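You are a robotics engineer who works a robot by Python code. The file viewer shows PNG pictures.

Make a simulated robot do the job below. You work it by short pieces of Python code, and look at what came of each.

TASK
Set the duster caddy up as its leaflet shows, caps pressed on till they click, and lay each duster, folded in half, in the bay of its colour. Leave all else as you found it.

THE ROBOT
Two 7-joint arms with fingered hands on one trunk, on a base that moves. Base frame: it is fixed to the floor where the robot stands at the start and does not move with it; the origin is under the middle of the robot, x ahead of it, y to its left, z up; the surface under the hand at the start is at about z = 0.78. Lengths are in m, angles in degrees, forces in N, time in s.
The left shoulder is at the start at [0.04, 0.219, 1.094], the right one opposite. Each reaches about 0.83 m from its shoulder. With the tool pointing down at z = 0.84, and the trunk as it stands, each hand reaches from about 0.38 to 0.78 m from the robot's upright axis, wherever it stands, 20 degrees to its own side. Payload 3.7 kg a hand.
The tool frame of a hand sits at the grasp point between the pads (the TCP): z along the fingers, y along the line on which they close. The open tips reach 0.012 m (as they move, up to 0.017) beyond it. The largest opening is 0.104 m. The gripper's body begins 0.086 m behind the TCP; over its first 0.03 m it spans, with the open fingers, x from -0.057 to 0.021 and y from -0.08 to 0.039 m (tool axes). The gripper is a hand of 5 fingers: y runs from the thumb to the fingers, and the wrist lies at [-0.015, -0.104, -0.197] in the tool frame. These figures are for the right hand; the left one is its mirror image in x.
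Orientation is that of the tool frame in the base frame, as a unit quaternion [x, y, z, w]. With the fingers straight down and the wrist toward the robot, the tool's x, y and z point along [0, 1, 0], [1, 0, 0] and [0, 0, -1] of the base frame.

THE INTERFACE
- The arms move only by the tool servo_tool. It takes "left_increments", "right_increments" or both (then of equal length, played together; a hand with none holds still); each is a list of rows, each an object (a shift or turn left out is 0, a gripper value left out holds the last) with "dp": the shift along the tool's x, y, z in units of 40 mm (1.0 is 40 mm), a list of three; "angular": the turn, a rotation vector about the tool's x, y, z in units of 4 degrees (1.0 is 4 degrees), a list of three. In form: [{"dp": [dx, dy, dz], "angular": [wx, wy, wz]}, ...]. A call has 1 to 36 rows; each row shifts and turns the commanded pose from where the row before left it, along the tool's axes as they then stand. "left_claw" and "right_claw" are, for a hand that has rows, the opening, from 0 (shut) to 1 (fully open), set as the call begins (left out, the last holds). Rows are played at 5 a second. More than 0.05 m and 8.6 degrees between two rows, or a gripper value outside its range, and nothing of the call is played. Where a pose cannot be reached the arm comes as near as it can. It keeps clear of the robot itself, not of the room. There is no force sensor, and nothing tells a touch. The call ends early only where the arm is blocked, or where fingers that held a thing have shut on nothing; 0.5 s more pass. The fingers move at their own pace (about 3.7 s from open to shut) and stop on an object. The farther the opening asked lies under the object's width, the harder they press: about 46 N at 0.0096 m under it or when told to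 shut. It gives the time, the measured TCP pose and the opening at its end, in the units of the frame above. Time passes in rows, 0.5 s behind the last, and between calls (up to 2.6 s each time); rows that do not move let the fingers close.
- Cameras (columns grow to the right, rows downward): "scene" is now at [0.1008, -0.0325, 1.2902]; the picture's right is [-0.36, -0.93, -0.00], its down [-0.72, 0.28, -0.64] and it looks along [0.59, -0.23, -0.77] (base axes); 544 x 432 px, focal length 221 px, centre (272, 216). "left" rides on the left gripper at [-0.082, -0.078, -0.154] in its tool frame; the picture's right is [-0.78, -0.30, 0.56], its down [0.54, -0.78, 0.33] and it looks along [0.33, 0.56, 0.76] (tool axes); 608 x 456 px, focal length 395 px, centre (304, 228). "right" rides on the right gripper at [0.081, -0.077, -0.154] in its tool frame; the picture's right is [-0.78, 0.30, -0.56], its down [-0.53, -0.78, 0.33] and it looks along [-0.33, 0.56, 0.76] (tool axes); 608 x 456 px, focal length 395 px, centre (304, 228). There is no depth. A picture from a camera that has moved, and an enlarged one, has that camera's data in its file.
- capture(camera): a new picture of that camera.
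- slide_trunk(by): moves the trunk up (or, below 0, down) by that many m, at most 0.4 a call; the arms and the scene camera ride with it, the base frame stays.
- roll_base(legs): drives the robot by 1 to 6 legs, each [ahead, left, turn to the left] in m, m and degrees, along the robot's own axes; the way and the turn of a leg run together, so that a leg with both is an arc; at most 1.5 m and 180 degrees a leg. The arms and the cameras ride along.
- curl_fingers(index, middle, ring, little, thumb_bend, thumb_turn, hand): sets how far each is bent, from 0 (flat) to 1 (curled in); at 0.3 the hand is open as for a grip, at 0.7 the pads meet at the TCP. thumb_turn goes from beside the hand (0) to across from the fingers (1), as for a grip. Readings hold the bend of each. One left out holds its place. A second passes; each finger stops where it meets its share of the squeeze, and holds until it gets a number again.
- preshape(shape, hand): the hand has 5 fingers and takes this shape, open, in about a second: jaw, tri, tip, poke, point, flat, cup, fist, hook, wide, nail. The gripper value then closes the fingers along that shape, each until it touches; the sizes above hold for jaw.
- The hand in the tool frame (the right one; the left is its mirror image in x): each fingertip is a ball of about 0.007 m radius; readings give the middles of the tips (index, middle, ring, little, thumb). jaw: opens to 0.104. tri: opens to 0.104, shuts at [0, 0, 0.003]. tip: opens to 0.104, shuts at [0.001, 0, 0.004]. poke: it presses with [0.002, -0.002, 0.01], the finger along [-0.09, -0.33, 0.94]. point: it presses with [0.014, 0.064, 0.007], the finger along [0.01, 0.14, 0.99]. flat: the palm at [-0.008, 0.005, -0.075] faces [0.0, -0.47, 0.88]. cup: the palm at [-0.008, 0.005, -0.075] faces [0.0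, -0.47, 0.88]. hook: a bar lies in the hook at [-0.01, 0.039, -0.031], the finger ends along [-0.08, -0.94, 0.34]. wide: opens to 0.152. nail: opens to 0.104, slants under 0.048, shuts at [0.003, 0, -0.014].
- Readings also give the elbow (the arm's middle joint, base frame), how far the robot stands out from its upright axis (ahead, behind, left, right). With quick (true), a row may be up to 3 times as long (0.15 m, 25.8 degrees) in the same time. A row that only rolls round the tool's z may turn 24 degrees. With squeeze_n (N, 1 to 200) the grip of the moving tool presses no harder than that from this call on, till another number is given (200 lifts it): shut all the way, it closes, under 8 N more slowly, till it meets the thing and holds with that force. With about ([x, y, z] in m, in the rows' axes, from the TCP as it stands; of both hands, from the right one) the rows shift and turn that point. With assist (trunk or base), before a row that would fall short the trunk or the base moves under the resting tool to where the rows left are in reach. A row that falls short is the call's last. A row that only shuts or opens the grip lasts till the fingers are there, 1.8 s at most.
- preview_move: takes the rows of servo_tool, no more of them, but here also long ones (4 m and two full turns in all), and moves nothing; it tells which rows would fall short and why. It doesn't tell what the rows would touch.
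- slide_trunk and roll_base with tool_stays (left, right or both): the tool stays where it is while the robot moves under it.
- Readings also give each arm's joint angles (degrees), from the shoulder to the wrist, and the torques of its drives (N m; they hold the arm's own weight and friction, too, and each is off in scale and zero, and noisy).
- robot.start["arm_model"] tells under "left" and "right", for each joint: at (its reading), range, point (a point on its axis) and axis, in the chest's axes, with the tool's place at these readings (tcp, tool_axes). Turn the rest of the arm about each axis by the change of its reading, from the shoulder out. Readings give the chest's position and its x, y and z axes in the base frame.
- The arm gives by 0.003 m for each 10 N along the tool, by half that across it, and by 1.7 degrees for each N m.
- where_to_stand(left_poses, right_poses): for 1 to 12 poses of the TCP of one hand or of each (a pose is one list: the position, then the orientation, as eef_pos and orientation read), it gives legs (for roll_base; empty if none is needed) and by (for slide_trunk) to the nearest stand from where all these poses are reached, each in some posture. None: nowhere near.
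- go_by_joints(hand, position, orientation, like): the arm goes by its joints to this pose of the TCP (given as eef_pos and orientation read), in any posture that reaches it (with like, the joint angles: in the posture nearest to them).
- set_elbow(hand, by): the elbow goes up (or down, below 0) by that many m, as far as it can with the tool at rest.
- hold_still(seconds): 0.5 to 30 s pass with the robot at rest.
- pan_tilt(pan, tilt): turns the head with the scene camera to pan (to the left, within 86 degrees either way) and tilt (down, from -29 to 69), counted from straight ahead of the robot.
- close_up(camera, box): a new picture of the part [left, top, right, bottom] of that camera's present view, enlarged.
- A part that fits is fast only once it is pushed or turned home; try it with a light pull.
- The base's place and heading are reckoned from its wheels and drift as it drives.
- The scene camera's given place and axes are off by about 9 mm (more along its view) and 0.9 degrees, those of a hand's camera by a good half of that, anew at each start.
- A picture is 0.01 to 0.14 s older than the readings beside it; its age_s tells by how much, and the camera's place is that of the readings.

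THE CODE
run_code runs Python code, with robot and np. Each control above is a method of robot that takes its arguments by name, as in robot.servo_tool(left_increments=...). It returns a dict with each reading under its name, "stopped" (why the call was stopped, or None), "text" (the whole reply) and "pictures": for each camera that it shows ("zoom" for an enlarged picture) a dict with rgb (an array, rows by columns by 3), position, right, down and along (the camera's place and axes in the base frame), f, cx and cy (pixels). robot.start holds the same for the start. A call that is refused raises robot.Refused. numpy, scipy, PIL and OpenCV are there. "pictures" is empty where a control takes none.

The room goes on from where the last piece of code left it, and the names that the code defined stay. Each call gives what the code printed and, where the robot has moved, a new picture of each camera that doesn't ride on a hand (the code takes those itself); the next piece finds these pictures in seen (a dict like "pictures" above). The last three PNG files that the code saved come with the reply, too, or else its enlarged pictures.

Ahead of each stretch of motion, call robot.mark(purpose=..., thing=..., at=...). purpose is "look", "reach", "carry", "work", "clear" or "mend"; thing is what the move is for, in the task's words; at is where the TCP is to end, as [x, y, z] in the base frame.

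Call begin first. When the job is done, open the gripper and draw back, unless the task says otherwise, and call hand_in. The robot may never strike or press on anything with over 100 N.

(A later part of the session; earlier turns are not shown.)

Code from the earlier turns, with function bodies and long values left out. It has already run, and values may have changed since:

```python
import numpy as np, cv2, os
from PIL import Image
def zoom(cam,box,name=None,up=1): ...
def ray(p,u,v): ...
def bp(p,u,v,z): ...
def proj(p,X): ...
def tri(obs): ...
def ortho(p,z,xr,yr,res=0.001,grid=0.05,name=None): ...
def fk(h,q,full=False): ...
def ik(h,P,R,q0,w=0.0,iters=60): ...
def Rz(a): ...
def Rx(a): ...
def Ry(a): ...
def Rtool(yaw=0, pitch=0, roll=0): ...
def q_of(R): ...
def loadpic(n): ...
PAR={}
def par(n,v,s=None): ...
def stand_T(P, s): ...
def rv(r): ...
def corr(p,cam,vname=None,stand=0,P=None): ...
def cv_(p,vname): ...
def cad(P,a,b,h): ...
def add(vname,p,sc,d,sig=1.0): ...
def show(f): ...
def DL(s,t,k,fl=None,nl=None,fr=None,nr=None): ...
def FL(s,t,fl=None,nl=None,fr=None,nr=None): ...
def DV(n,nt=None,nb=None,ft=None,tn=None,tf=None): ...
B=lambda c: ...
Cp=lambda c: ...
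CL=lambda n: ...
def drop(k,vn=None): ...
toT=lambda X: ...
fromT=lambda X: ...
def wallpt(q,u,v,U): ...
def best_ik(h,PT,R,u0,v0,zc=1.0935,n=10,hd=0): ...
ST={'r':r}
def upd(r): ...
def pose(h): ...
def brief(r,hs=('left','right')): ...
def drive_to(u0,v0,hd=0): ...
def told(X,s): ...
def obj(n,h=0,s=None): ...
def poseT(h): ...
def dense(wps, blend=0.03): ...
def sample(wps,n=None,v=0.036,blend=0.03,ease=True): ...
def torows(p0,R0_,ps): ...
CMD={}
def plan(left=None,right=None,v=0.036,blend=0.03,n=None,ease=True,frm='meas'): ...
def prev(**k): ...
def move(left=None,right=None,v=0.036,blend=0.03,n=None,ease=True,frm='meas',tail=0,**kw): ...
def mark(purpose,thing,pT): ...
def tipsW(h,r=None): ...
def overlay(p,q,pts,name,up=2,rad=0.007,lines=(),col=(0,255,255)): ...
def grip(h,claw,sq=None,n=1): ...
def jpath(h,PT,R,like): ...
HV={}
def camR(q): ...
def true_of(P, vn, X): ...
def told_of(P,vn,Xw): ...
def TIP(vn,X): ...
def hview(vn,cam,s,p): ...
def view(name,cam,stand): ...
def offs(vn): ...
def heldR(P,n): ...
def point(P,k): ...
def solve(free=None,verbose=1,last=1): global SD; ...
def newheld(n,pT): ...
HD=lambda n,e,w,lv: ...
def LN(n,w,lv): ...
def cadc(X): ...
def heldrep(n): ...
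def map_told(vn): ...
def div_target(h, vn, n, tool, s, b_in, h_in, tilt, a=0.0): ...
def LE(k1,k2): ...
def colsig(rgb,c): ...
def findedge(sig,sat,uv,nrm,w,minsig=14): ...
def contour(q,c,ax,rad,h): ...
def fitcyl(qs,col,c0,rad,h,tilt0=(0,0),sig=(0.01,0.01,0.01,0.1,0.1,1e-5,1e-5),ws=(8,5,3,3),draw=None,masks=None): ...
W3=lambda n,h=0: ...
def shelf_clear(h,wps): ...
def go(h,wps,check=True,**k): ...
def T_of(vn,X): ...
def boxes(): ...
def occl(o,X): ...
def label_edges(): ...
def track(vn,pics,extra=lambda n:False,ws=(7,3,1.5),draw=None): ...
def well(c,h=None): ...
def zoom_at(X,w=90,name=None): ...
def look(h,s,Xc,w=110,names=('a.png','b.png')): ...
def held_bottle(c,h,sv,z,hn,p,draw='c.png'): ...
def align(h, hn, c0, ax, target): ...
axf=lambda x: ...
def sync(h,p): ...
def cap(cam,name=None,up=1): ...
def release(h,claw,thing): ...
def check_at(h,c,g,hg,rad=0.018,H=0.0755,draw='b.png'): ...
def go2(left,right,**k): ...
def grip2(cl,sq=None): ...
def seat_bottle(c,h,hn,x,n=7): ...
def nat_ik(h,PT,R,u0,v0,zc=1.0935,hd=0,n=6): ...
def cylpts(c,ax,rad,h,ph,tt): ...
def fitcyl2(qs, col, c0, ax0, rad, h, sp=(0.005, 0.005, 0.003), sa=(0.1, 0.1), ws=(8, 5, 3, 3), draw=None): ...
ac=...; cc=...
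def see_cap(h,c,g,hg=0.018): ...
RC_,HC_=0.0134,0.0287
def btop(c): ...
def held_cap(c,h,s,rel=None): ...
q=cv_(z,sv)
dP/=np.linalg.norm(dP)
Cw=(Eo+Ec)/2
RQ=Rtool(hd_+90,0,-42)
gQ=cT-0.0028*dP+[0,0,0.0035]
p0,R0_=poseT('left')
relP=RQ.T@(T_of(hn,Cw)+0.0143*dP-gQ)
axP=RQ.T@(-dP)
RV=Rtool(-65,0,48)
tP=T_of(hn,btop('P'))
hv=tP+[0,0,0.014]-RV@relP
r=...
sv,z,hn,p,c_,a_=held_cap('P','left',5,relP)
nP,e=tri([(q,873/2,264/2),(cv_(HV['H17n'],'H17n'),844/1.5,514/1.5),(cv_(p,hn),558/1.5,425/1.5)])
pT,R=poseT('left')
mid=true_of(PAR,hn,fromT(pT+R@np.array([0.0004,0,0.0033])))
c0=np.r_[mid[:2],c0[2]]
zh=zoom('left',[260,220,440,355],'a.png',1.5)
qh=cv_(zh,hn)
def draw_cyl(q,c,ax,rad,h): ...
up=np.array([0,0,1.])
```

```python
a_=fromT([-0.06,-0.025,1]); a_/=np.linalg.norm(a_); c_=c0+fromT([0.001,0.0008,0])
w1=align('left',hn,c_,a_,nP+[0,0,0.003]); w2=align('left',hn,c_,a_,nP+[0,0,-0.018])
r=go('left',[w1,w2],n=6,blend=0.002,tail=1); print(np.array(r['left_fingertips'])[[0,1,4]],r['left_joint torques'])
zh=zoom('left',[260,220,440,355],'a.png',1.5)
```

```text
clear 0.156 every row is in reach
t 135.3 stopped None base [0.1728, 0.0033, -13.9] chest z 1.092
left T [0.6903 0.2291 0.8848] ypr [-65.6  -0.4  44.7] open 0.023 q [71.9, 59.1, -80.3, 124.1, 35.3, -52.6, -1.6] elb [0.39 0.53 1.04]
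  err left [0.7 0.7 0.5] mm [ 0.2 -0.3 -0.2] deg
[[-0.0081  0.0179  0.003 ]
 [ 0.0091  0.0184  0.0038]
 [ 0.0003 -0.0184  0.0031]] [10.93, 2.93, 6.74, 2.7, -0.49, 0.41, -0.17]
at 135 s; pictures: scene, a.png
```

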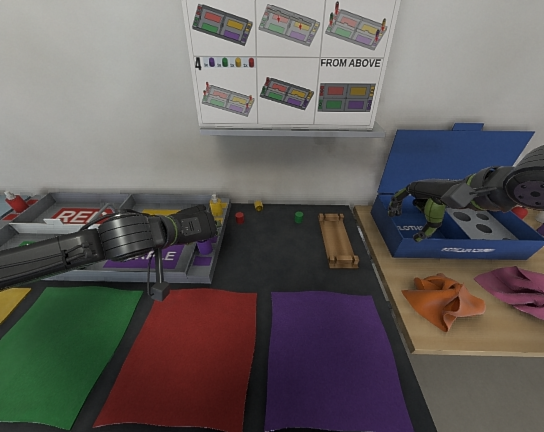

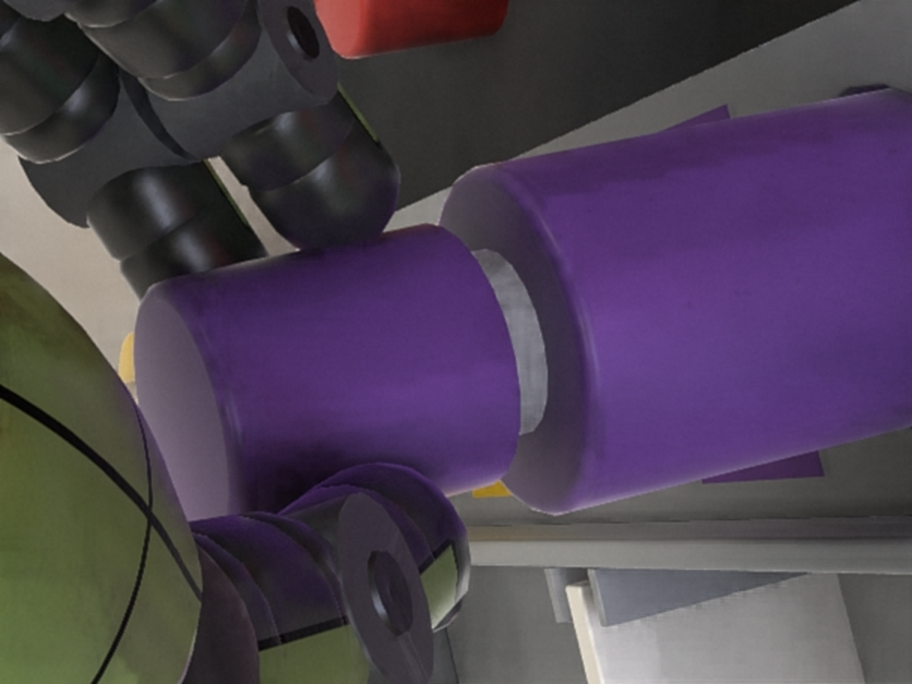

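```python
mark('work','purple cap',poseT('left')[0]-[0,0,0.005])
r=grip('left',0.13,28)
p0,R0_=poseT('left'); print(r['left_joint torques'])
r=move(left=[(p0-[0,0,0.010],R0_)],n=4,ease=False,tail=1); print(np.array(r['left_fingertips'])[[0,1,4]],r['left_joint torques'])
zh=zoom('left',[260,220,440,355],'a.png',1.5)
```

```text
t 136.2 stopped None base [0.1728, 0.0033, -13.9] chest z 1.092
left T [0.6903 0.2291 0.8848] ypr [-65.5  -0.3  44.7] open 0.0178 q [71.9, 59.1, -80.3, 124.1, 35.3, -52.6, -1.5] elb [0.39 0.53 1.04]
  tips [[-0.0098, 0.0154, 0.0034], [0.0057, 0.0171, 0.0026], [0.0001, -0.0159, 0.0028]]
[11.45, 1.77, 6.55, 2.63, -0.54, 0.39, -0.18]
t 137.6 stopped None base [0.1728, 0.0033, -13.9] chest z 1.0923
left T [0.6893 0.2277 0.8796] ypr [-65.6  -0.3  45. ] open 0.0185 q [70.7, 58.9, -80.4, 124.0, 33.5, -52.0, -0.9] elb [0.38 0.53 1.04]
  err left [-1.  -1.4  4.8] mm [ 0.1 -0.4 -0.2] deg
[[-0.0082  0.0155  0.0034]
 [ 0.0087  0.0169  0.0034]
 [ 0.001  -0.0163  0.0022]] [8.45, 1.76, 3.13, 1.35, 0.38, -0.21, -0.12]
at 138 s; pictures: scene, a.png
```

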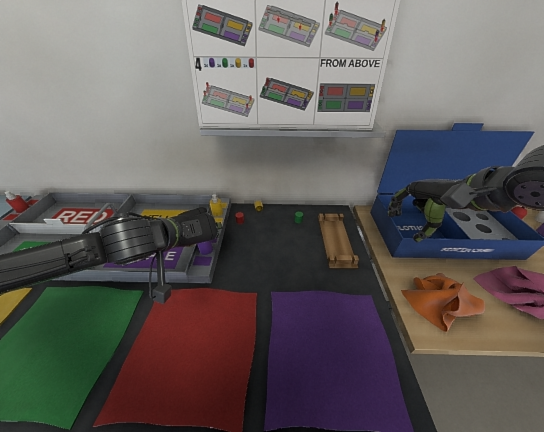

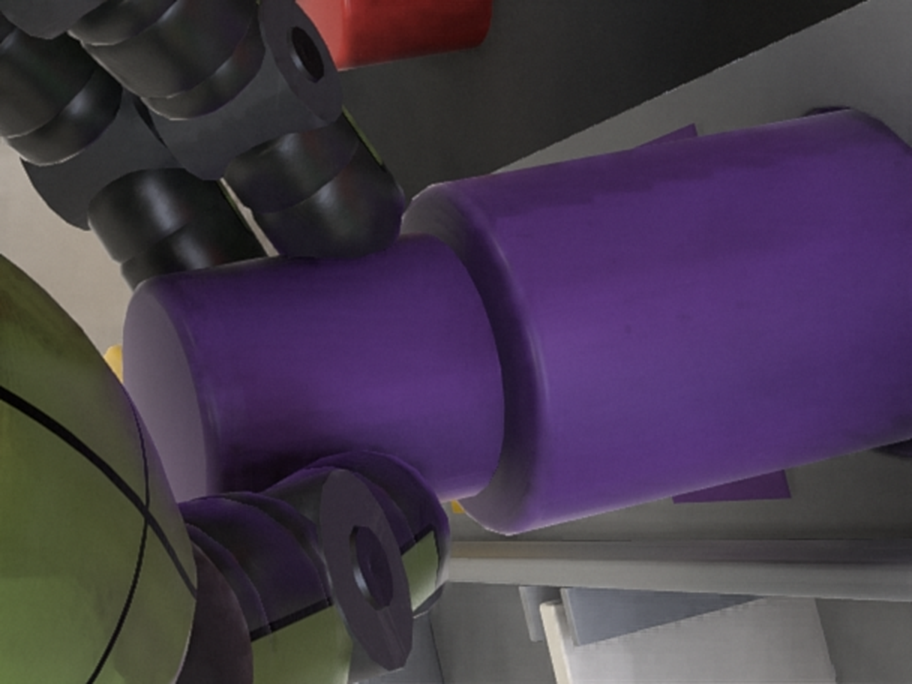

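```python
def force(h,t0,r):
    q=np.array(r[h+'_joint angles']); P,R,pts,axs=fk(h,q,True); J=np.cross(axs,P-pts); d=np.array(r[h+'_joint torques'])-np.array(t0)
    w=np.array([1/1.5,1/1.5,1/0.7,1/0.7,1/0.15,1/0.15,1/0.15]); F=np.linalg.lstsq(J*w[:,None],d*w,rcond=None)[0]
    return F.round(1)
t0_=[11.45,1.77,6.55,2.63,-0.54,0.39,-0.18]
print(force('left',t0_,ST['r']))
pc,Rc_=CMD['left']
r=move(left=[(pc-[0,0,0.006],Rc_)],n=3,ease=False,tail=1,frm='cmd'); print(np.array(r['left_fingertips'])[[0,1,4]],force('left',t0_,r))
zh=zoom('left',[260,220,440,355],'a.png',1.5)
```

```text
[ 1.7 -0.2 -8.8]
t 138.6 stopped None base [0.1728, 0.0033, -13.9] chest z 1.092
left T [0.6892 0.2272 0.8778] ypr [-65.4   0.   45.2] open 0.0184 q [70.2, 58.8, -80.3, 123.9, 32.6, -52.0, -0.4] elb [0.38 0.52 1.03]
  err left [-1.1 -1.9  9. ] mm [-0.1 -0.7  0.1] deg
[[-0.0082  0.0145  0.0038]
 [ 0.0105  0.0164  0.0044]
 [ 0.0018 -0.0155  0.0024]] [  0.8   0.3 -13.2]
at 139 s; pictures: scene, a.png
```

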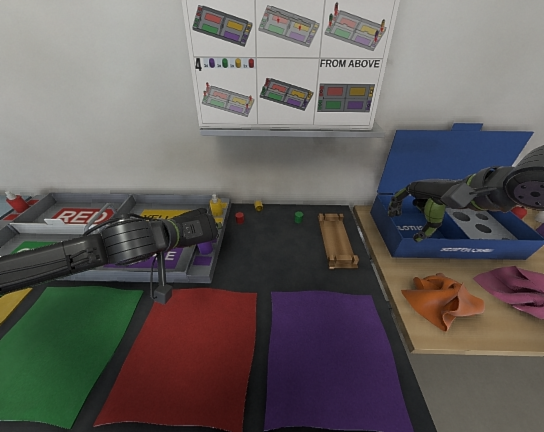

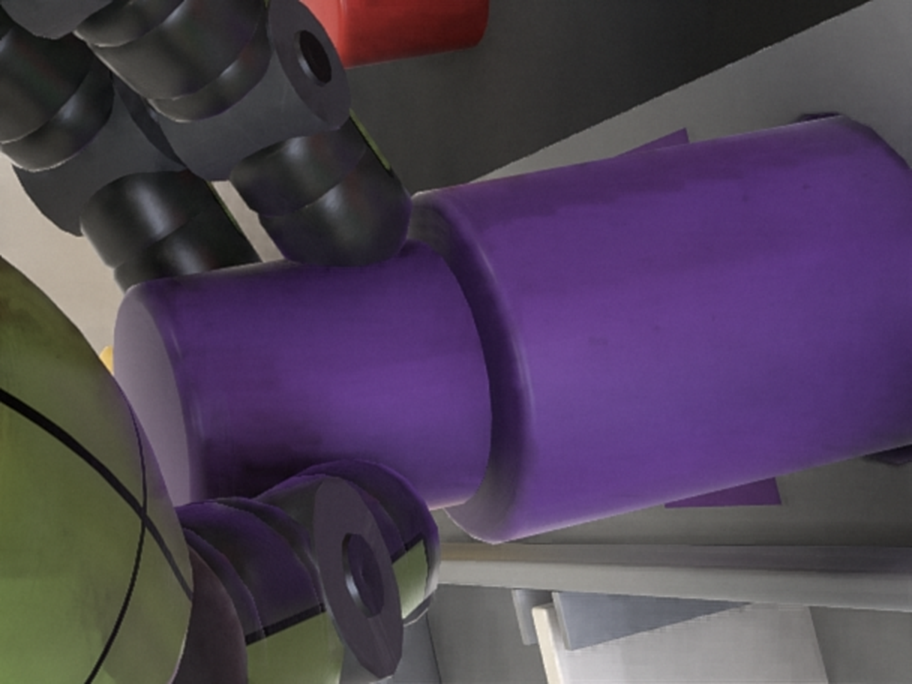

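```python
def edge_h(q,u,v,C,r):
    o,d=ray(q,u,v); a=d[0]**2+d[1]**2; oc=o[:2]-C[:2]; b=oc@d[:2]; disc=b*b-a*(oc@oc-r*r); t=(-b-np.sqrt(max(disc,0)))/a
    return o[2]+t*d[2]
qh=corr(zh,'left'); C=fromT(poseT('left')[0]+poseT('left')[1]@np.array([0.0004,0,0.0033]))
print('cap top',edge_h(qh,200/1.5,440/1.5,C,0.013),'cap rim',edge_h(qh,491/1.5,410/1.5,C,0.0133),'shoulder',edge_h(qh,533/1.5,412/1.5,C,0.0176))
z_=zoom('left',[335,245,395,335],'a.png',2)
im=z_['rgb'].astype(float); im=np.clip((im/im.max())**0.6*255,0,255).astype(np.uint8); Image.fromarray(im).resize((im.shape[1]*2,im.shape[0]*2),Image.LANCZOS).save('a.png')
```

```text
cap top 0.891948090263581 cap rim 0.863235327525005 shoulder 0.8609932632886008
at 139 s; pictures: a.png
```

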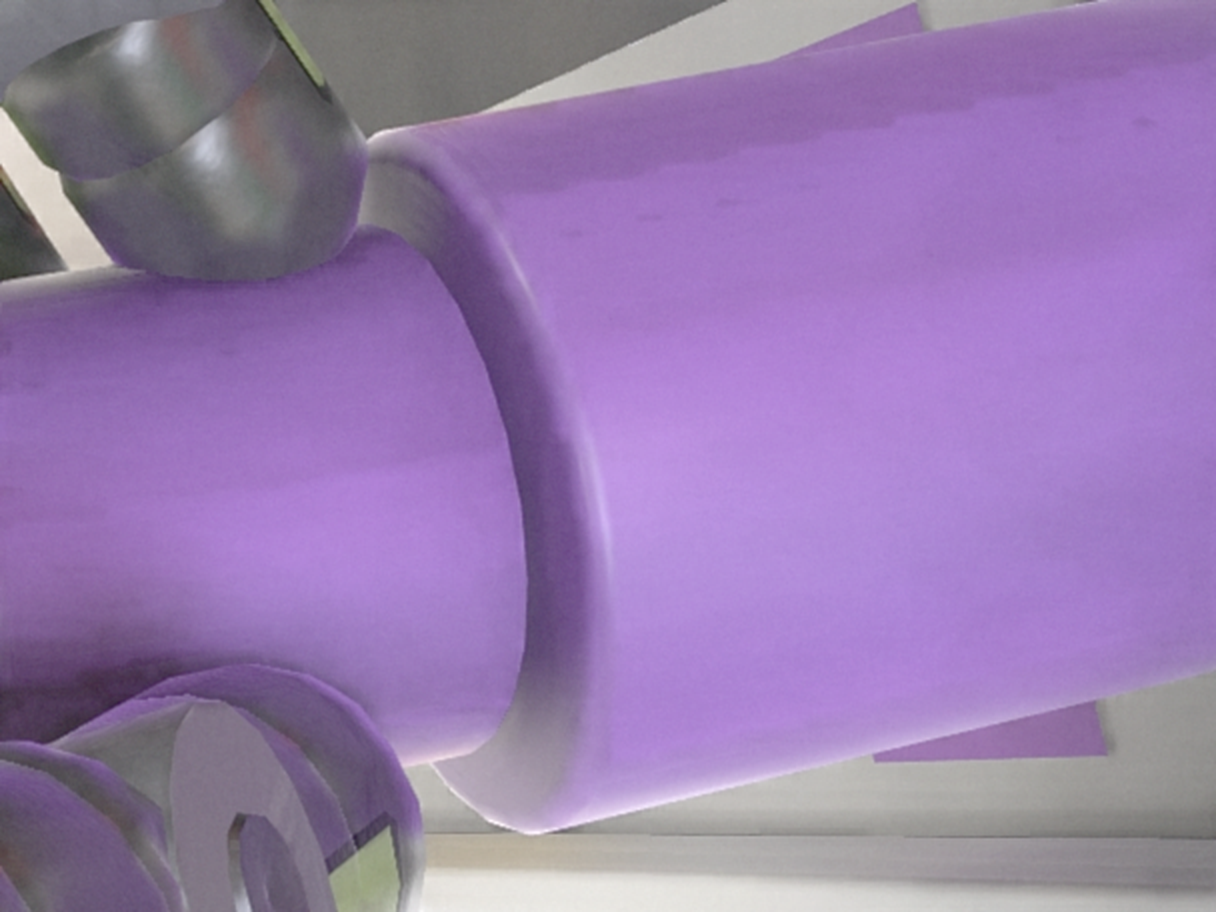

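```python
p0,R0_=poseT('left'); pc,Rc_=CMD['left']
r=move(left=[(pc+[0,0,0.0095],Rc_)],n=2,ease=False,frm='cmd',left_claw=0.42,tail=2)
def Rpoke(h,yaw):
    d=np.array([0.09 if h=='left' else -0.09,-0.33,0.94]); d/=np.linalg.norm(d); R=Rtool(yaw,19.3,0); a=R@d; v=np.cross(a,[0,0,-1.]); return rv(v)@R
PK={'left':np.array([-0.002,-0.002,0.01]),'right':np.array([0.002,-0.002,0.01])}
RPk=Rpoke('left',-25); topP=np.r_[toT(C)[:2],0.892]; print(topP,T_of(hn,nP))
p0,R0_=poseT('left')
mark('work','purple cap',topP-RPk@PK['left'])
r=go('left',[(p0+[0,0,0.045],R0_),(topP+[0,0,0.04]-RPk@PK['left'],RPk)],v=0.032)
r=upd(robot.preshape(shape='poke',hand='left')); brief(r,['left']); print(r['left_fingertips'])
sv,z,hn,p=look('left',5,btop('P'),w=90); track(sv,[z]); track(hn,[p]); print(offs(hn))
```

```text
t 139.9 stopped None base [0.1728, 0.0033, -13.9] chest z 1.0921
left T [0.6903 0.2292 0.878 ] ypr [-65.2  -0.4  44.4] open 0.0452 q [70.7, 58.9, -80.2, 123.8, 34.1, -52.5, -1.0] elb [0.39 0.53 1.04]
  err left [-0.   0.1 -0.3] mm [-0.1  0.2  0.3] deg
[0.6916204  0.22830313 0.892     ] [0.69212596 0.2298574  0.88493174]
clear 0.119 every row is in reach
t 142.9 stopped None base [0.1728, 0.0033, -13.9] chest z 1.0913
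left T [0.6913 0.2314 0.942 ] ypr [-23.   19.4  -5.7] open 0.0452 q [69.6, 64.5, -65.5, 118.6, 58.5, -48.1, 38.4] elb [0.36 0.54 1.05]
  err left [-0.2 -0.1  0.1] mm [-0.2 -0.   0.1] deg
t 144.5 stopped None base [0.1728, 0.0033, -13.9] chest z 1.0913
left T [0.6912 0.2314 0.942 ] ypr [-23.2  19.4  -5.5] open 0.0 q [69.6, 64.5, -65.5, 118.6, 58.4, -48.1, 38.3] elb [0.36 0.54 1.05]
[[-0.002, 0.0065, 0.005], [0.0089, -0.0035, -0.0418], [0.0251, -0.0075, -0.0518], [0.0401, -0.0091, -0.0573], [-0.01, 0.0002, -0.0396]]
S19n 57 rms 0.81 [(('LN', ('DL', -1, -1, 1, 1, 1), ('DL', -1, -1, 1, 1
H19n 29 rms 0.29 []
[ 0.7 -3.4 -0.5]
at 144 s; pictures: scene, a.png, b.png
```

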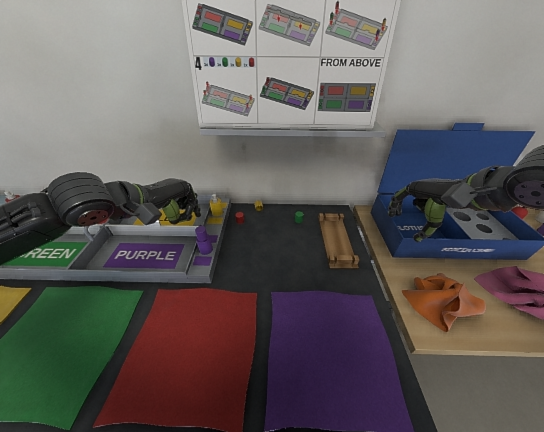

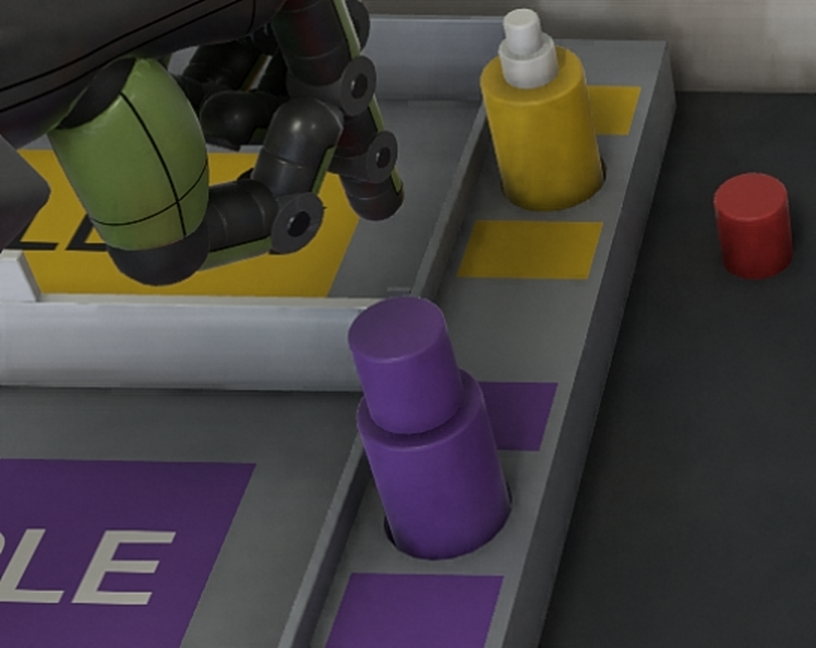

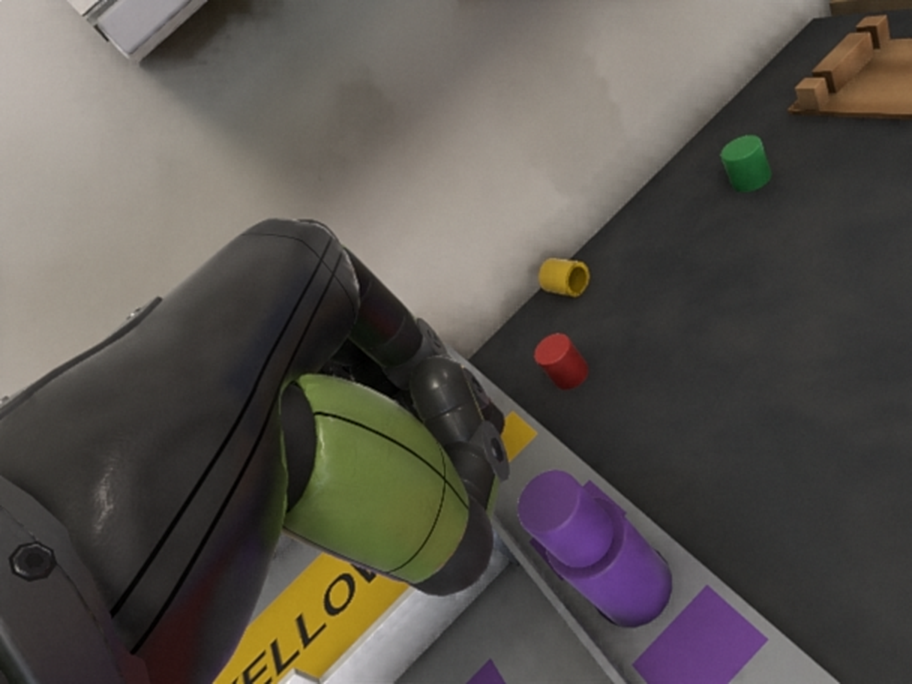

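```python
ct,e=tri([(cv_(z,sv),397/1.5,328/1.5),(cv_(p,hn),549/1.5,501/1.5)]); print('cap top',(toT(ct-btop('P'))*1000).round(1),np.round(e,4))
tipw=true_of(PAR,hn,tipsW('left')[0]); print('tip in picture',proj(cv_(z,sv),tipw)*1.5,'tip vs top',(toT(tipw-ct)*1000).round(1))
Z0=z
p0,R0_=poseT('left'); dT=T_of(hn,ct)-toT(tipsW('left')[0])+[0,0,0.006]; touch=p0+dT
t0_=ST['r']['left_joint torques']
r=move(left=[(touch+[0,0,0.006],R0_)],n=3,tail=0); t0_=r['left_joint torques']
r=move(left=[(touch-[0,0,0.012],R0_)],n=4,ease=False,tail=1,frm='cmd'); print(r['left_fingertips'][0],force('left',t0_,r),'below touch',(touch-poseT('left')[0])[2])
z=zoom_at(btop('P'),90,'a.png'); zh=zoom('left',[260,220,440,355],'b.png',1.5)
```

```text
cap top [-0.6 -0.4  9.6] [0.0004 0.0004]
tip in picture [378.79040866 200.3672647 ] tip vs top [ 3.7 -3.6 45.2]
t 145.4 stopped None base [0.1728, 0.0033, -13.9] chest z 1.0913
left T [0.6876 0.2351 0.9087] ypr [-23.2  19.4  -5.5] open 0.0 q [64.8, 65.5, -66.6, 119.0, 53.5, -44.0, 39.8] elb [0.35 0.55 1.04]
  err left [ 0.5  0.3 -0.6] mm [ 0.   0.  -0.1] deg
t 146.6 stopped None base [0.1728, 0.0033, -13.9] chest z 1.0917
left T [0.6863 0.2347 0.9012] ypr [-23.3  20.3  -5.4] open 0.0 q [62.8, 65.7, -66.6, 118.9, 51.1, -42.0, 40.6] elb [0.35 0.55 1.03]
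  err left [-0.8 -0.   9.9] mm [-0.2 -0.8 -0.2] deg
[-0.0016, 0.0002, 0.0036] [  3.3  -1.8 -15.7] below touch 0.0020871769972836685
at 147 s; pictures: scene, a.png, b.png
```

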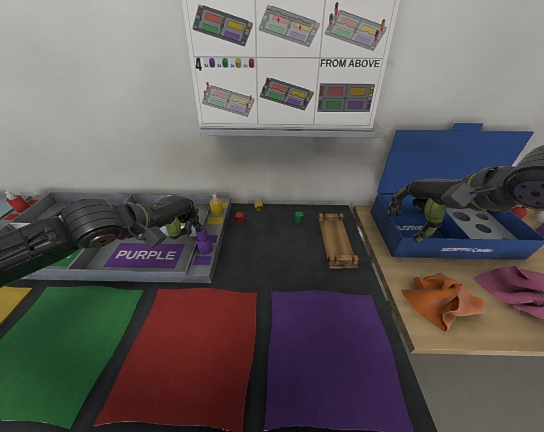

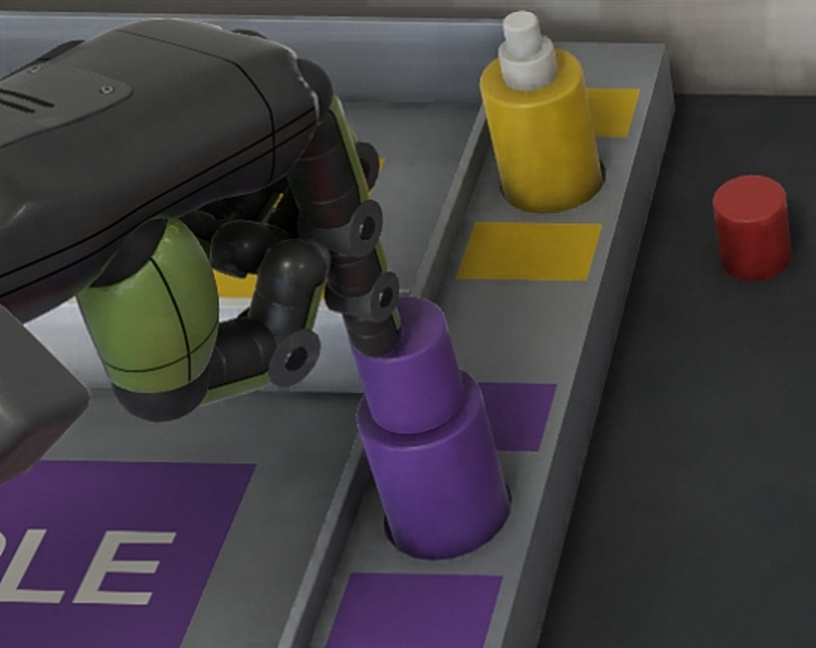

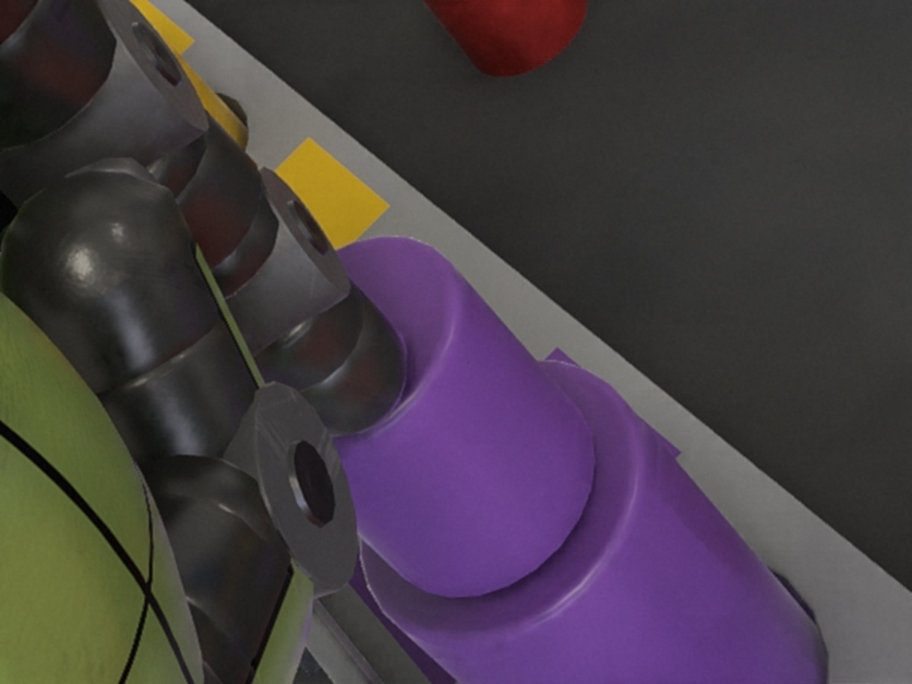

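```python
r=ST['r']; qq=np.array(r['left_joint angles']); P,R,pts,axs=fk('left',qq,True); J=np.cross(axs,P-pts)
print(t0_,r['left_joint torques']); print((np.array(r['left_joint torques'])-t0_).round(2),J[:,2].round(3))
print(r['left_fingertips'],r['left_bend'])
tipw=true_of(PAR,hn,tipsW('left')[0]); print('tip vs top',(toT(tipw-ct)*1000).round(1))
```

```text
[10.95, 3.84, 6.98, 2.84, -0.38, 0.7, -0.14] [4.28, 3.77, 0.24, 1.66, 0.07, -1.12, -0.39]
[-6.67 -0.07 -6.74 -1.18  0.45 -1.82 -0.25] [ 0.475 -0.013  0.443  0.086 -0.046  0.144  0.016]
[[-0.0016, 0.0002, 0.0036], [0.0086, -0.0044, -0.0471], [0.0253, -0.0072, -0.0547], [0.0372, -0.0092, -0.0621], [-0.0056, -0.0027, -0.0409]] [0.71, 0.93, 0.95, 0.96, 1.0, 1.0]
tip vs top [-6.5  3.   3.1]
at 147 s; pictures: none, as the robot has not moved
```

```python
pc,Rc_=CMD['left']; sh=np.array([0.0068,-0.003,0])
r=move(left=[(pc+[0,0,0.0135],Rc_),(pc+sh+[0,0,0.014],Rc_)],n=3,ease=False,blend=0.001,frm='cmd'); t0_=r['left_joint torques']
pc,Rc_=CMD['left']
r=move(left=[(pc-[0,0,0.026],Rc_)],n=6,ease=False,tail=1,frm='cmd'); print(r['left_fingertips'][0],force('left',t0_,r))
z=zoom_at(btop('P'),90,'a.png'); zh=zoom('left',[260,220,440,355],'b.png',1.5)
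```

```text
t 147.6 stopped None base [0.1728, 0.0033, -14.0] chest z 1.0923
left T [0.6943 0.2317 0.9046] ypr [-23.1  19.3  -5.5] open 0.0 q [65.5, 64.3, -68.1, 117.4, 52.9, -43.4, 40.0] elb [0.36 0.54 1.04]
  err left [ 0.4 -0.  -0.7] mm [ 0.1  0.1 -0. ] deg
t 149.5 stopped None base [0.1728, 0.0033, -13.9] chest z 1.0923
left T [0.695  0.2306 0.8985] ypr [-23.4  21.4  -5.2] open 0.0 q [63.0, 64.4, -67.7, 117.2, 49.2, -40.4, 41.2] elb [0.35 0.54 1.03]
  err left [ 1.1 -1.2 19.2] mm [-0.5 -1.9 -0.2] deg
[-0.0016, 0.0002, 0.0036] [  0.5  -1.6 -27.8]
at 149 s; pictures: scene, a.png, b.png
```

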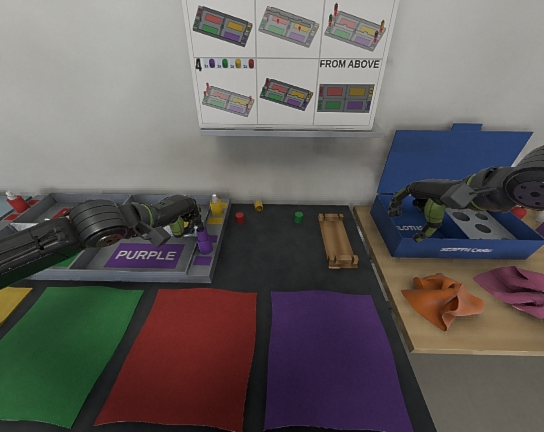

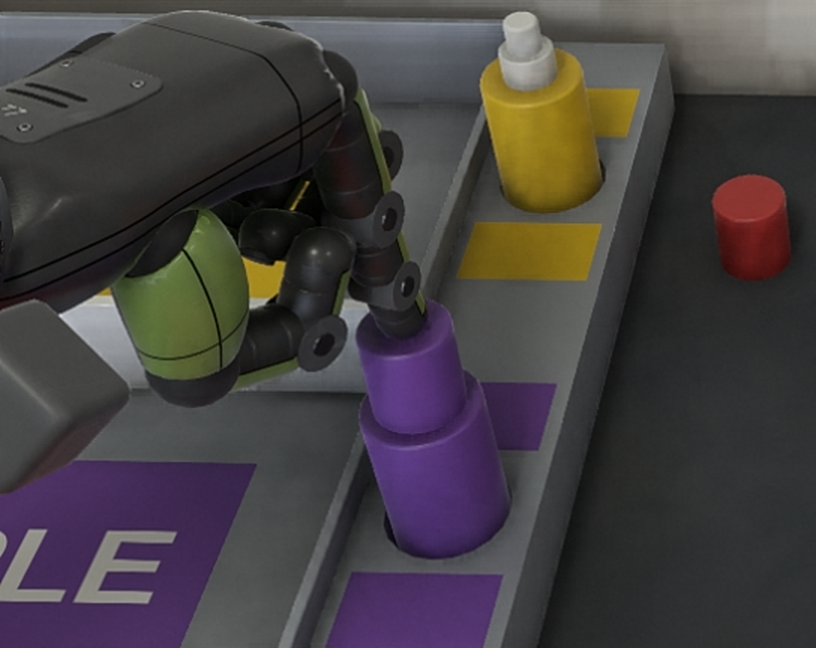

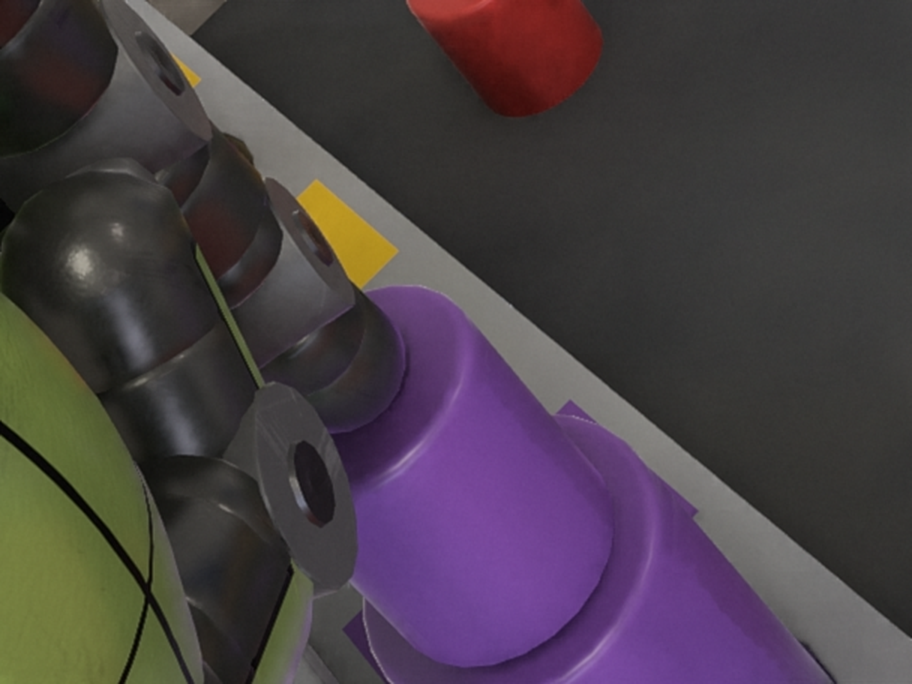

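```python
pc,Rc_=CMD['left']
r=move(left=[(pc-[0,0,0.009],Rc_)],n=2,ease=False,tail=1,frm='cmd'); print(r['stopped'],force('left',t0_,r))
Z1=zoom_at(btop('P'),90)
p0,R0_=poseT('left'); pc,Rc_=CMD['left']
if r['stopped']: pc,Rc_=poseT('left'); CMD['left']=(pc,Rc_)
mark('clear','purple cap',p0+[0,0,0.04])
r=move(left=[(np.r_[pc[:2],0.945],Rc_)],n=4,frm='cmd')
Z2=zoom_at(btop('P'),90)
def crop_at(zz,X,w=70,up=6):
    uv=proj(corr(zz,'scene',None,5),X); x0,y0=int(uv[0]-w/2),int(uv[1]-w*0.7)
    im=zz['rgb'][y0:y0+int(w*1.4),x0:x0+w].astype(float); im=np.clip((im/160)**0.8*255,0,255).astype(np.uint8)
    return cv2.resize(im,None,fx=up,fy=up,interpolation=cv2.INTER_CUBIC)
Image.fromarray(np.hstack([crop_at(zz,btop('P')-[0,0,0.012],100,4) for zz in(Z0,Z1,Z2)])).save('a.png')
```

```text
t 150.3 stopped stopped in row 2 (left hand): the arm was blocked; the commanded pose is now the measured one base [0.1729, 0.0033, -14.0] chest z 1.0921
left T [0.6988 0.2306 0.9008] ypr [-23.6  21.9  -5.2] open 0.0 q [62.8, 64.4, -67.1, 117.4, 48.8, -40.2, 41.3] elb [0.35 0.54 1.03]
  err left [ 4.9 -1.1 30.5] mm [-0.6 -2.4 -0.4] deg
stopped in row 2 (left hand): the arm was blocked; the commanded pose is now the measured one [ 0.2  0.2 -6.8]
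t 151.5 stopped None base [0.1728, 0.0033, -13.9] chest z 1.0922
left T [0.6989 0.2311 0.9414] ypr [-23.5  21.5  -5.2] open 0.0 q [68.1, 64.4, -65.1, 118.0, 56.0, -45.6, 38.5] elb [0.36 0.54 1.04]
  err left [ 0.1  0.4 -3.6] mm [0.1 0.4 0.1] deg
at 151 s; pictures: scene, a.png
```

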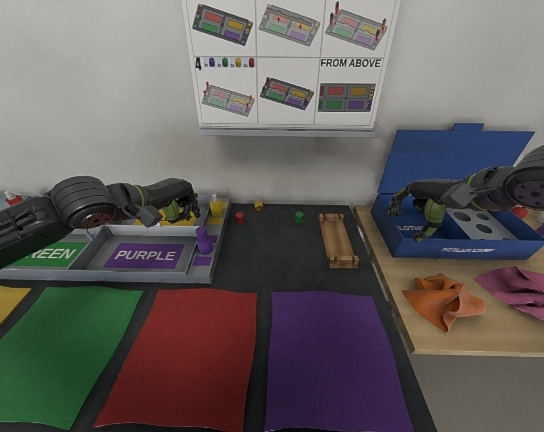

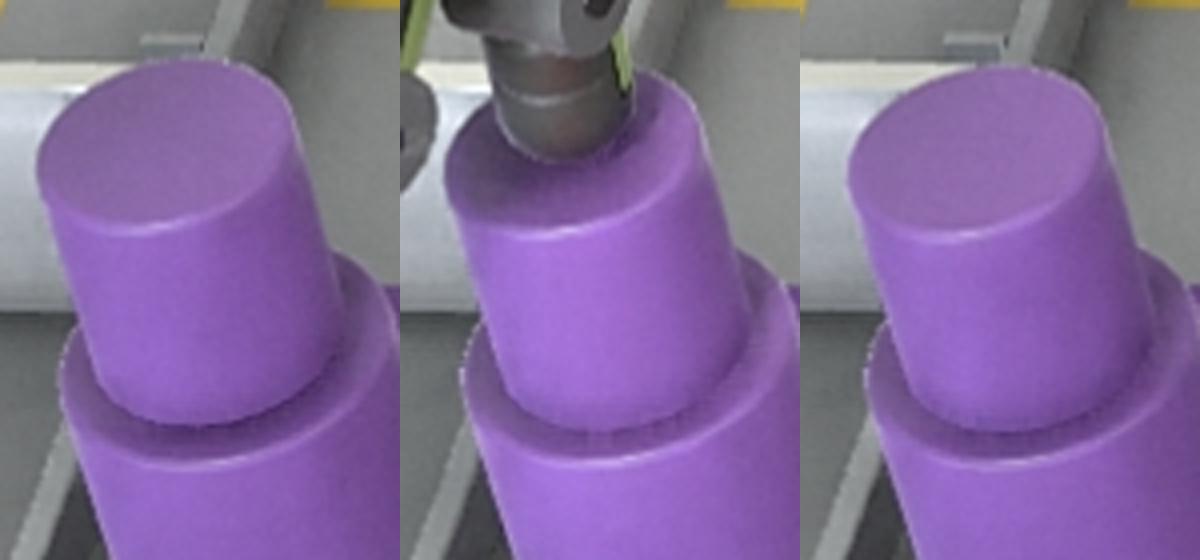

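```python
gC=np.r_[T_of(hn,ct)[:2]+[0.0005,-0.001],0.883]; RC4=Rtool(-25,4,0)
mark('work','purple cap',gC)
r=upd(robot.preshape(shape='tri',hand='left'))
r=go('left',[(gC+[0,0,0.025],RC4),(gC,RC4)],n=7,left_claw=0.36,squeeze_n=6,tail=1)
r=grip('left',0.15,6)
def pull(h,c,name='a.png'):
    p0,R0_=poseT(h); za=zoom_at(btop(c),90); ha=cap(h)
    r=move(**{h:[(p0+[0,0,0.006],R0_)]},n=2,ease=False,tail=1); zb_=zoom_at(btop(c),90); hb_=cap(h)
    A=np.vstack([cv2.resize(x['rgb'][200:400,(260 if h=='left' else 108):(500 if h=='left' else 348)],None,fx=2.16,fy=2.16,interpolation=cv2.INTER_CUBIC) for x in(ha,hb_)])
    Bq=np.vstack([za['rgb'],zb_['rgb']]); Image.fromarray(np.hstack([A[:864],Bq[:A[:864].shape[0]]])).save(name); return p0,R0_
p0,R0_=pull('left','P')
```

```text
clear 0.121 every row is in reach
t 154.4 stopped None base [0.1728, 0.0033, -13.9] chest z 1.0922
left T [0.6933 0.2286 0.8826] ypr [-25.1   3.9   0.2] open 0.0383 q [71.7, 55.2, -70.5, 110.7, 60.9, -61.9, 32.3] elb [0.4  0.51 1.04]
  err left [-0.4  0.2 -0.4] mm [ 0.2  0.  -0.1] deg
t 155.9 stopped None base [0.1728, 0.0033, -13.9] chest z 1.0922
left T [0.6933 0.2286 0.883 ] ypr [-25.1   4.    0.2] open 0.0193 q [71.7, 55.2, -70.5, 110.7, 60.9, -61.9, 32.3] elb [0.4  0.51 1.04]
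  tips [[-0.0084, 0.0164, 0.0044], [0.0082, 0.0172, 0.0047], [0.0, -0.0181, 0.0023]]
t 156.8 stopped None base [0.1728, 0.0033, -13.9] chest z 1.0922
left T [0.6934 0.2292 0.8892] ypr [-25.1   4.    0.2] open 0.0191 q [72.3, 55.2, -70.1, 110.8, 61.6, -62.6, 32.1] elb [0.4  0.51 1.04]
  err left [0.1 0.6 0.2] mm [0. 0. 0.] deg
at 157 s; pictures: scene, a.png
```

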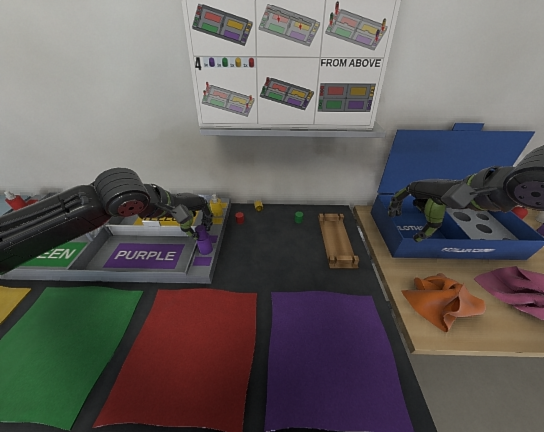

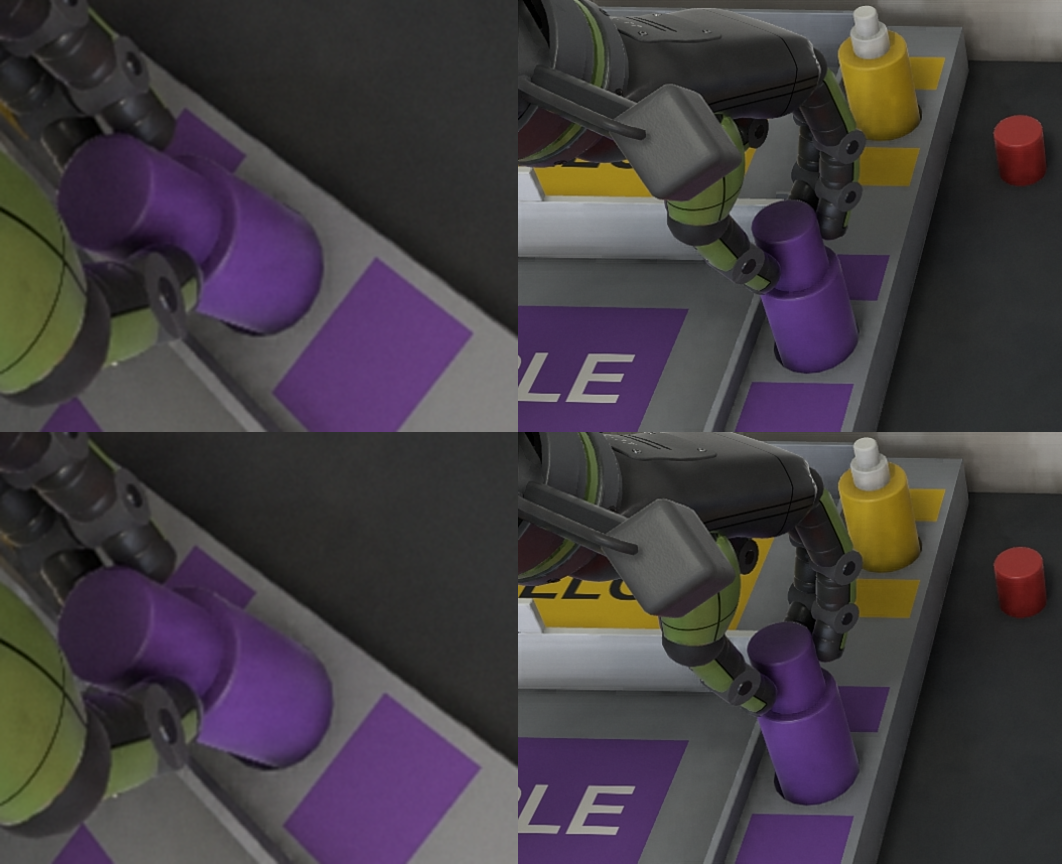

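```python
r=move(left=[(p0-[0,0,0.0005],R0_)],n=2,ease=False)
r=release('left',0.36,'purple cap')
for y in(-60,-45,-30):
    print(y,nat_ik('left',[0.67,-0.04,0.80],Rtool(y,0,42),0.167,0.044),nat_ik('left',[0.67,-0.04,0.80],Rtool(y,0,-42),0.167,0.044))
acT=toT(ac); yawY=np.degrees(np.arctan2(acT[1],acT[0]))-90-np.degrees(PAR['s5_a']); RY1=Rtool(yawY,0,42)
gY=T_of(hn,cc+0.0115*ac); gY[2]=0.782+0.0134+0.0035; print(gY,yawY)
p0,R0_=poseT('left')
wps=[(p0+[0,0,0.05],R0_),(p0+[0.10,-0.10,0.05],Rtool(-55,2,20)),(gY+[-0.025,0,0.05],RY1)]
print(prev(left=wps+[(gY,RY1)])['stopped'])
```

```text
t 157.5 stopped None base [0.1728, 0.0033, -13.9] chest z 1.0922
left T [0.6936 0.2283 0.8827] ypr [-25.5   4.    0.2] open 0.0191 q [71.6, 55.1, -70.3, 110.6, 61.2, -61.7, 31.6] elb [0.4  0.51 1.04]
  err left [ 0.3 -0.3  0.2] mm [ 0.  -0.  -0.4] deg
t 159.0 stopped None base [0.1728, 0.0033, -13.9] chest z 1.0922
left T [0.6934 0.2283 0.8824] ypr [-25.6   3.9   0.2] open 0.0369 q [71.6, 55.1, -70.4, 110.6, 61.3, -61.7, 31.6] elb [0.4  0.51 1.04]
-60 (0.0, -25, 111, [70, 7, -94, 97, 16, -74, 27], [0.34, 0.24, 0.98]) (0.0, -25, 177, [66, 6, -69, 46, 113, -67, -22], [0.33, 0.24, 0.97])
-45 (0.0, -22, 126, [67, -1, -91, 90, 13, -88, 33], [0.33, 0.2, 0.97]) (0.0, -25, 128, [57, 14, -61, 67, 94, -57, 1], [0.31, 0.28, 0.93])
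-30 (0.0, -15, 139, [71, -8, -95, 80, 19, -96, 45], [0.33, 0.15, 0.99]) (0.0, -25, 81, [51, 19, -60, 81, 75, -48, 27], [0.28, 0.31, 0.91])
[0.91226709 0.09498039 0.7989    ] -76.99853306511045
14 rows: every row is in reach
left fingertips at the last pose, as now bent (base frame): [[0.906, -0.147, 0.789], [0.919, -0.147, 0.801], [0.891, -0.115, 0.858], [0.896, -0.113, 0.87], [0.912, -0.094, 0.796]]
None
at 159 s; pictures: scene
```

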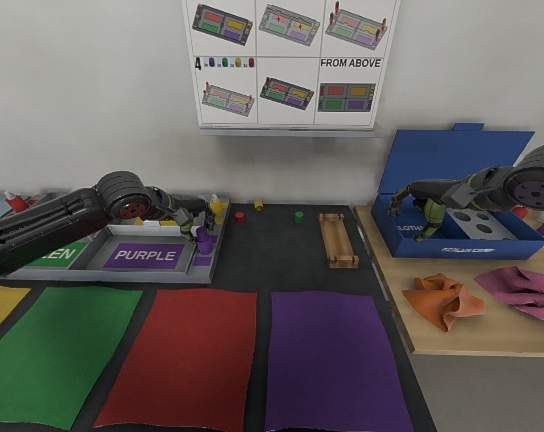

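```python
mark('mend','yellow cap',gY)
r=go('left',wps,v=0.03,left_claw=0.42,tail=1)
def see_lying(c,h,Eo,ax):
    # Eo: mouth centre (told, table frame), ax: mouth->top
    p=cap(h,'a.png',1.5)
    c_,a_,i=fitcyl2([corr(p,h)],c,fromT(Eo),fromT(ax),RC_,HC_,sp=(0.005,0.005,1e-5),sa=(0.2,1e-4),ws=(10,6,4,3),draw='b.png'); print('shift',((toT(c_)-Eo)*1000).round(1),np.degrees(np.arctan2(toT(a_)[1],toT(a_)[0])),i); return toT(c_),toT(a_)
Eo=T_of(hn,cc); Eo[2]=0.782+RC_
Eo,aY=see_lying('Y','left',Eo,acT)
```

```text
clear 0.029 every row is in reach
t 162.2 stopped None base [0.1728, 0.0033, -13.9] chest z 1.0916
left T [0.8886 0.0952 0.8484] ypr [-76.7   0.   41.8] open 0.0419 q [75.9, 18.8, -79.7, 60.3, 67.9, -35.0, -46.4] elb [0.51 0.35 1.02]
  err left [ 1.3  0.2 -0.5] mm [-0.1  0.2  0.3] deg
shift [ 0.6  3.4 -0. ] 11.826201282673537 ([89], 0.16)
at 162 s; pictures: scene, a.png, b.png
```

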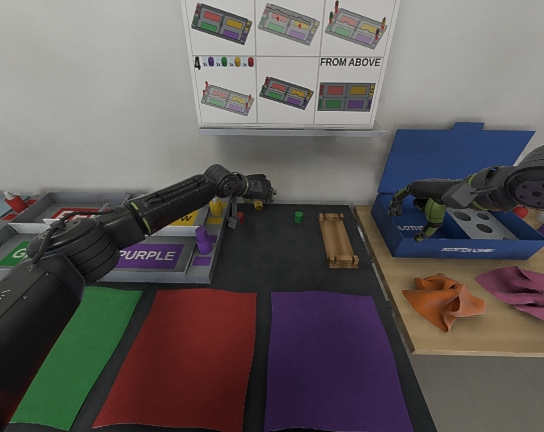

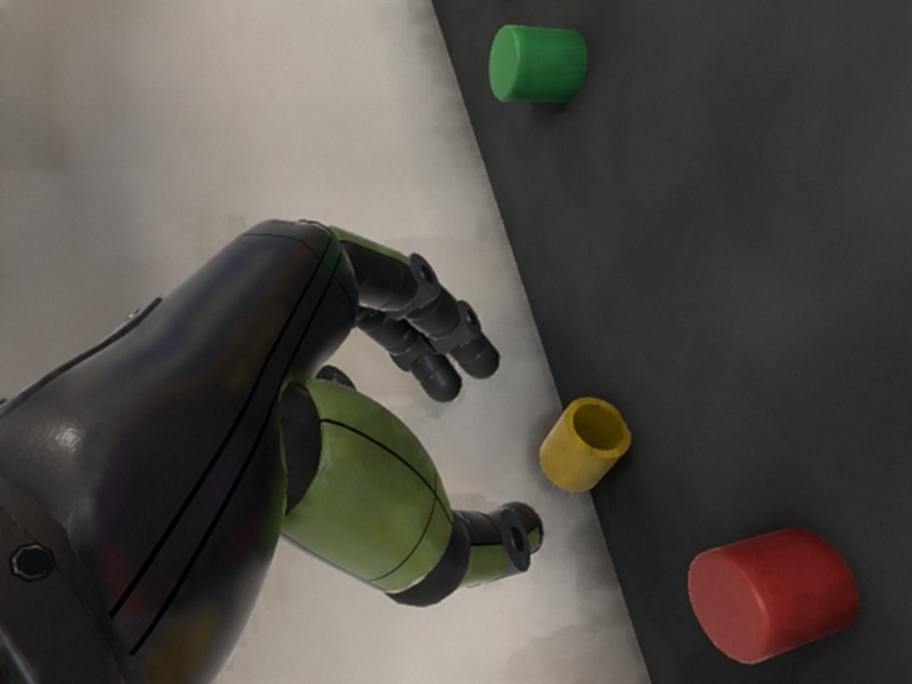

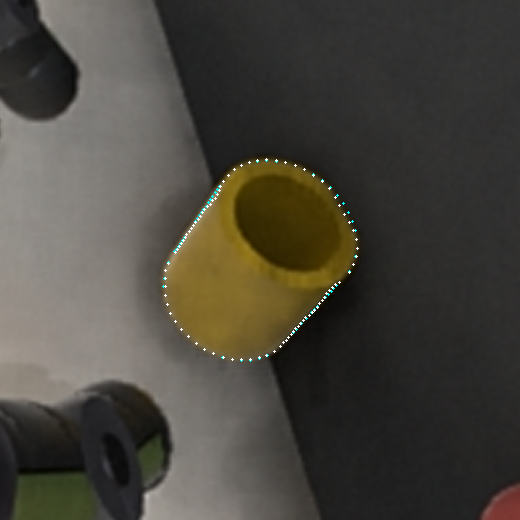

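```python
yawY=np.degrees(np.arctan2(aY[1],aY[0]))-90; RY1=Rtool(yawY,0,42); gY=Eo+0.0115*aY+[0,0,0.003]
r=move(left=[(gY+[-0.003,0,0.028],RY1),(gY,RY1)],v=0.014,blend=0.01,tail=1)
Eo2,aY2=see_lying('Y','left',Eo,aY); print('TCP - wanted',((poseT('left')[0]-(Eo2+0.0115*aY2))*1000).round(1))
```

```text
t 163.7 stopped None base [0.1728, 0.0033, -13.9] chest z 1.0915
left T [0.9145 0.0984 0.7988] ypr [-78.4  -0.1  42. ] open 0.0419 q [71.5, 11.4, -75.7, 42.7, 80.1, -30.5, -68.8] elb [0.51 0.31 1.  ]
  err left [1.6 0.2 0.4] mm [ 0.1  0.  -0.2] deg
shift [-1.   0.7 -0. ] 10.052339544445427 ([88], 0.39)
TCP - wanted [1.5 0.2 2.8]
at 164 s; pictures: scene, a.png, b.png
```

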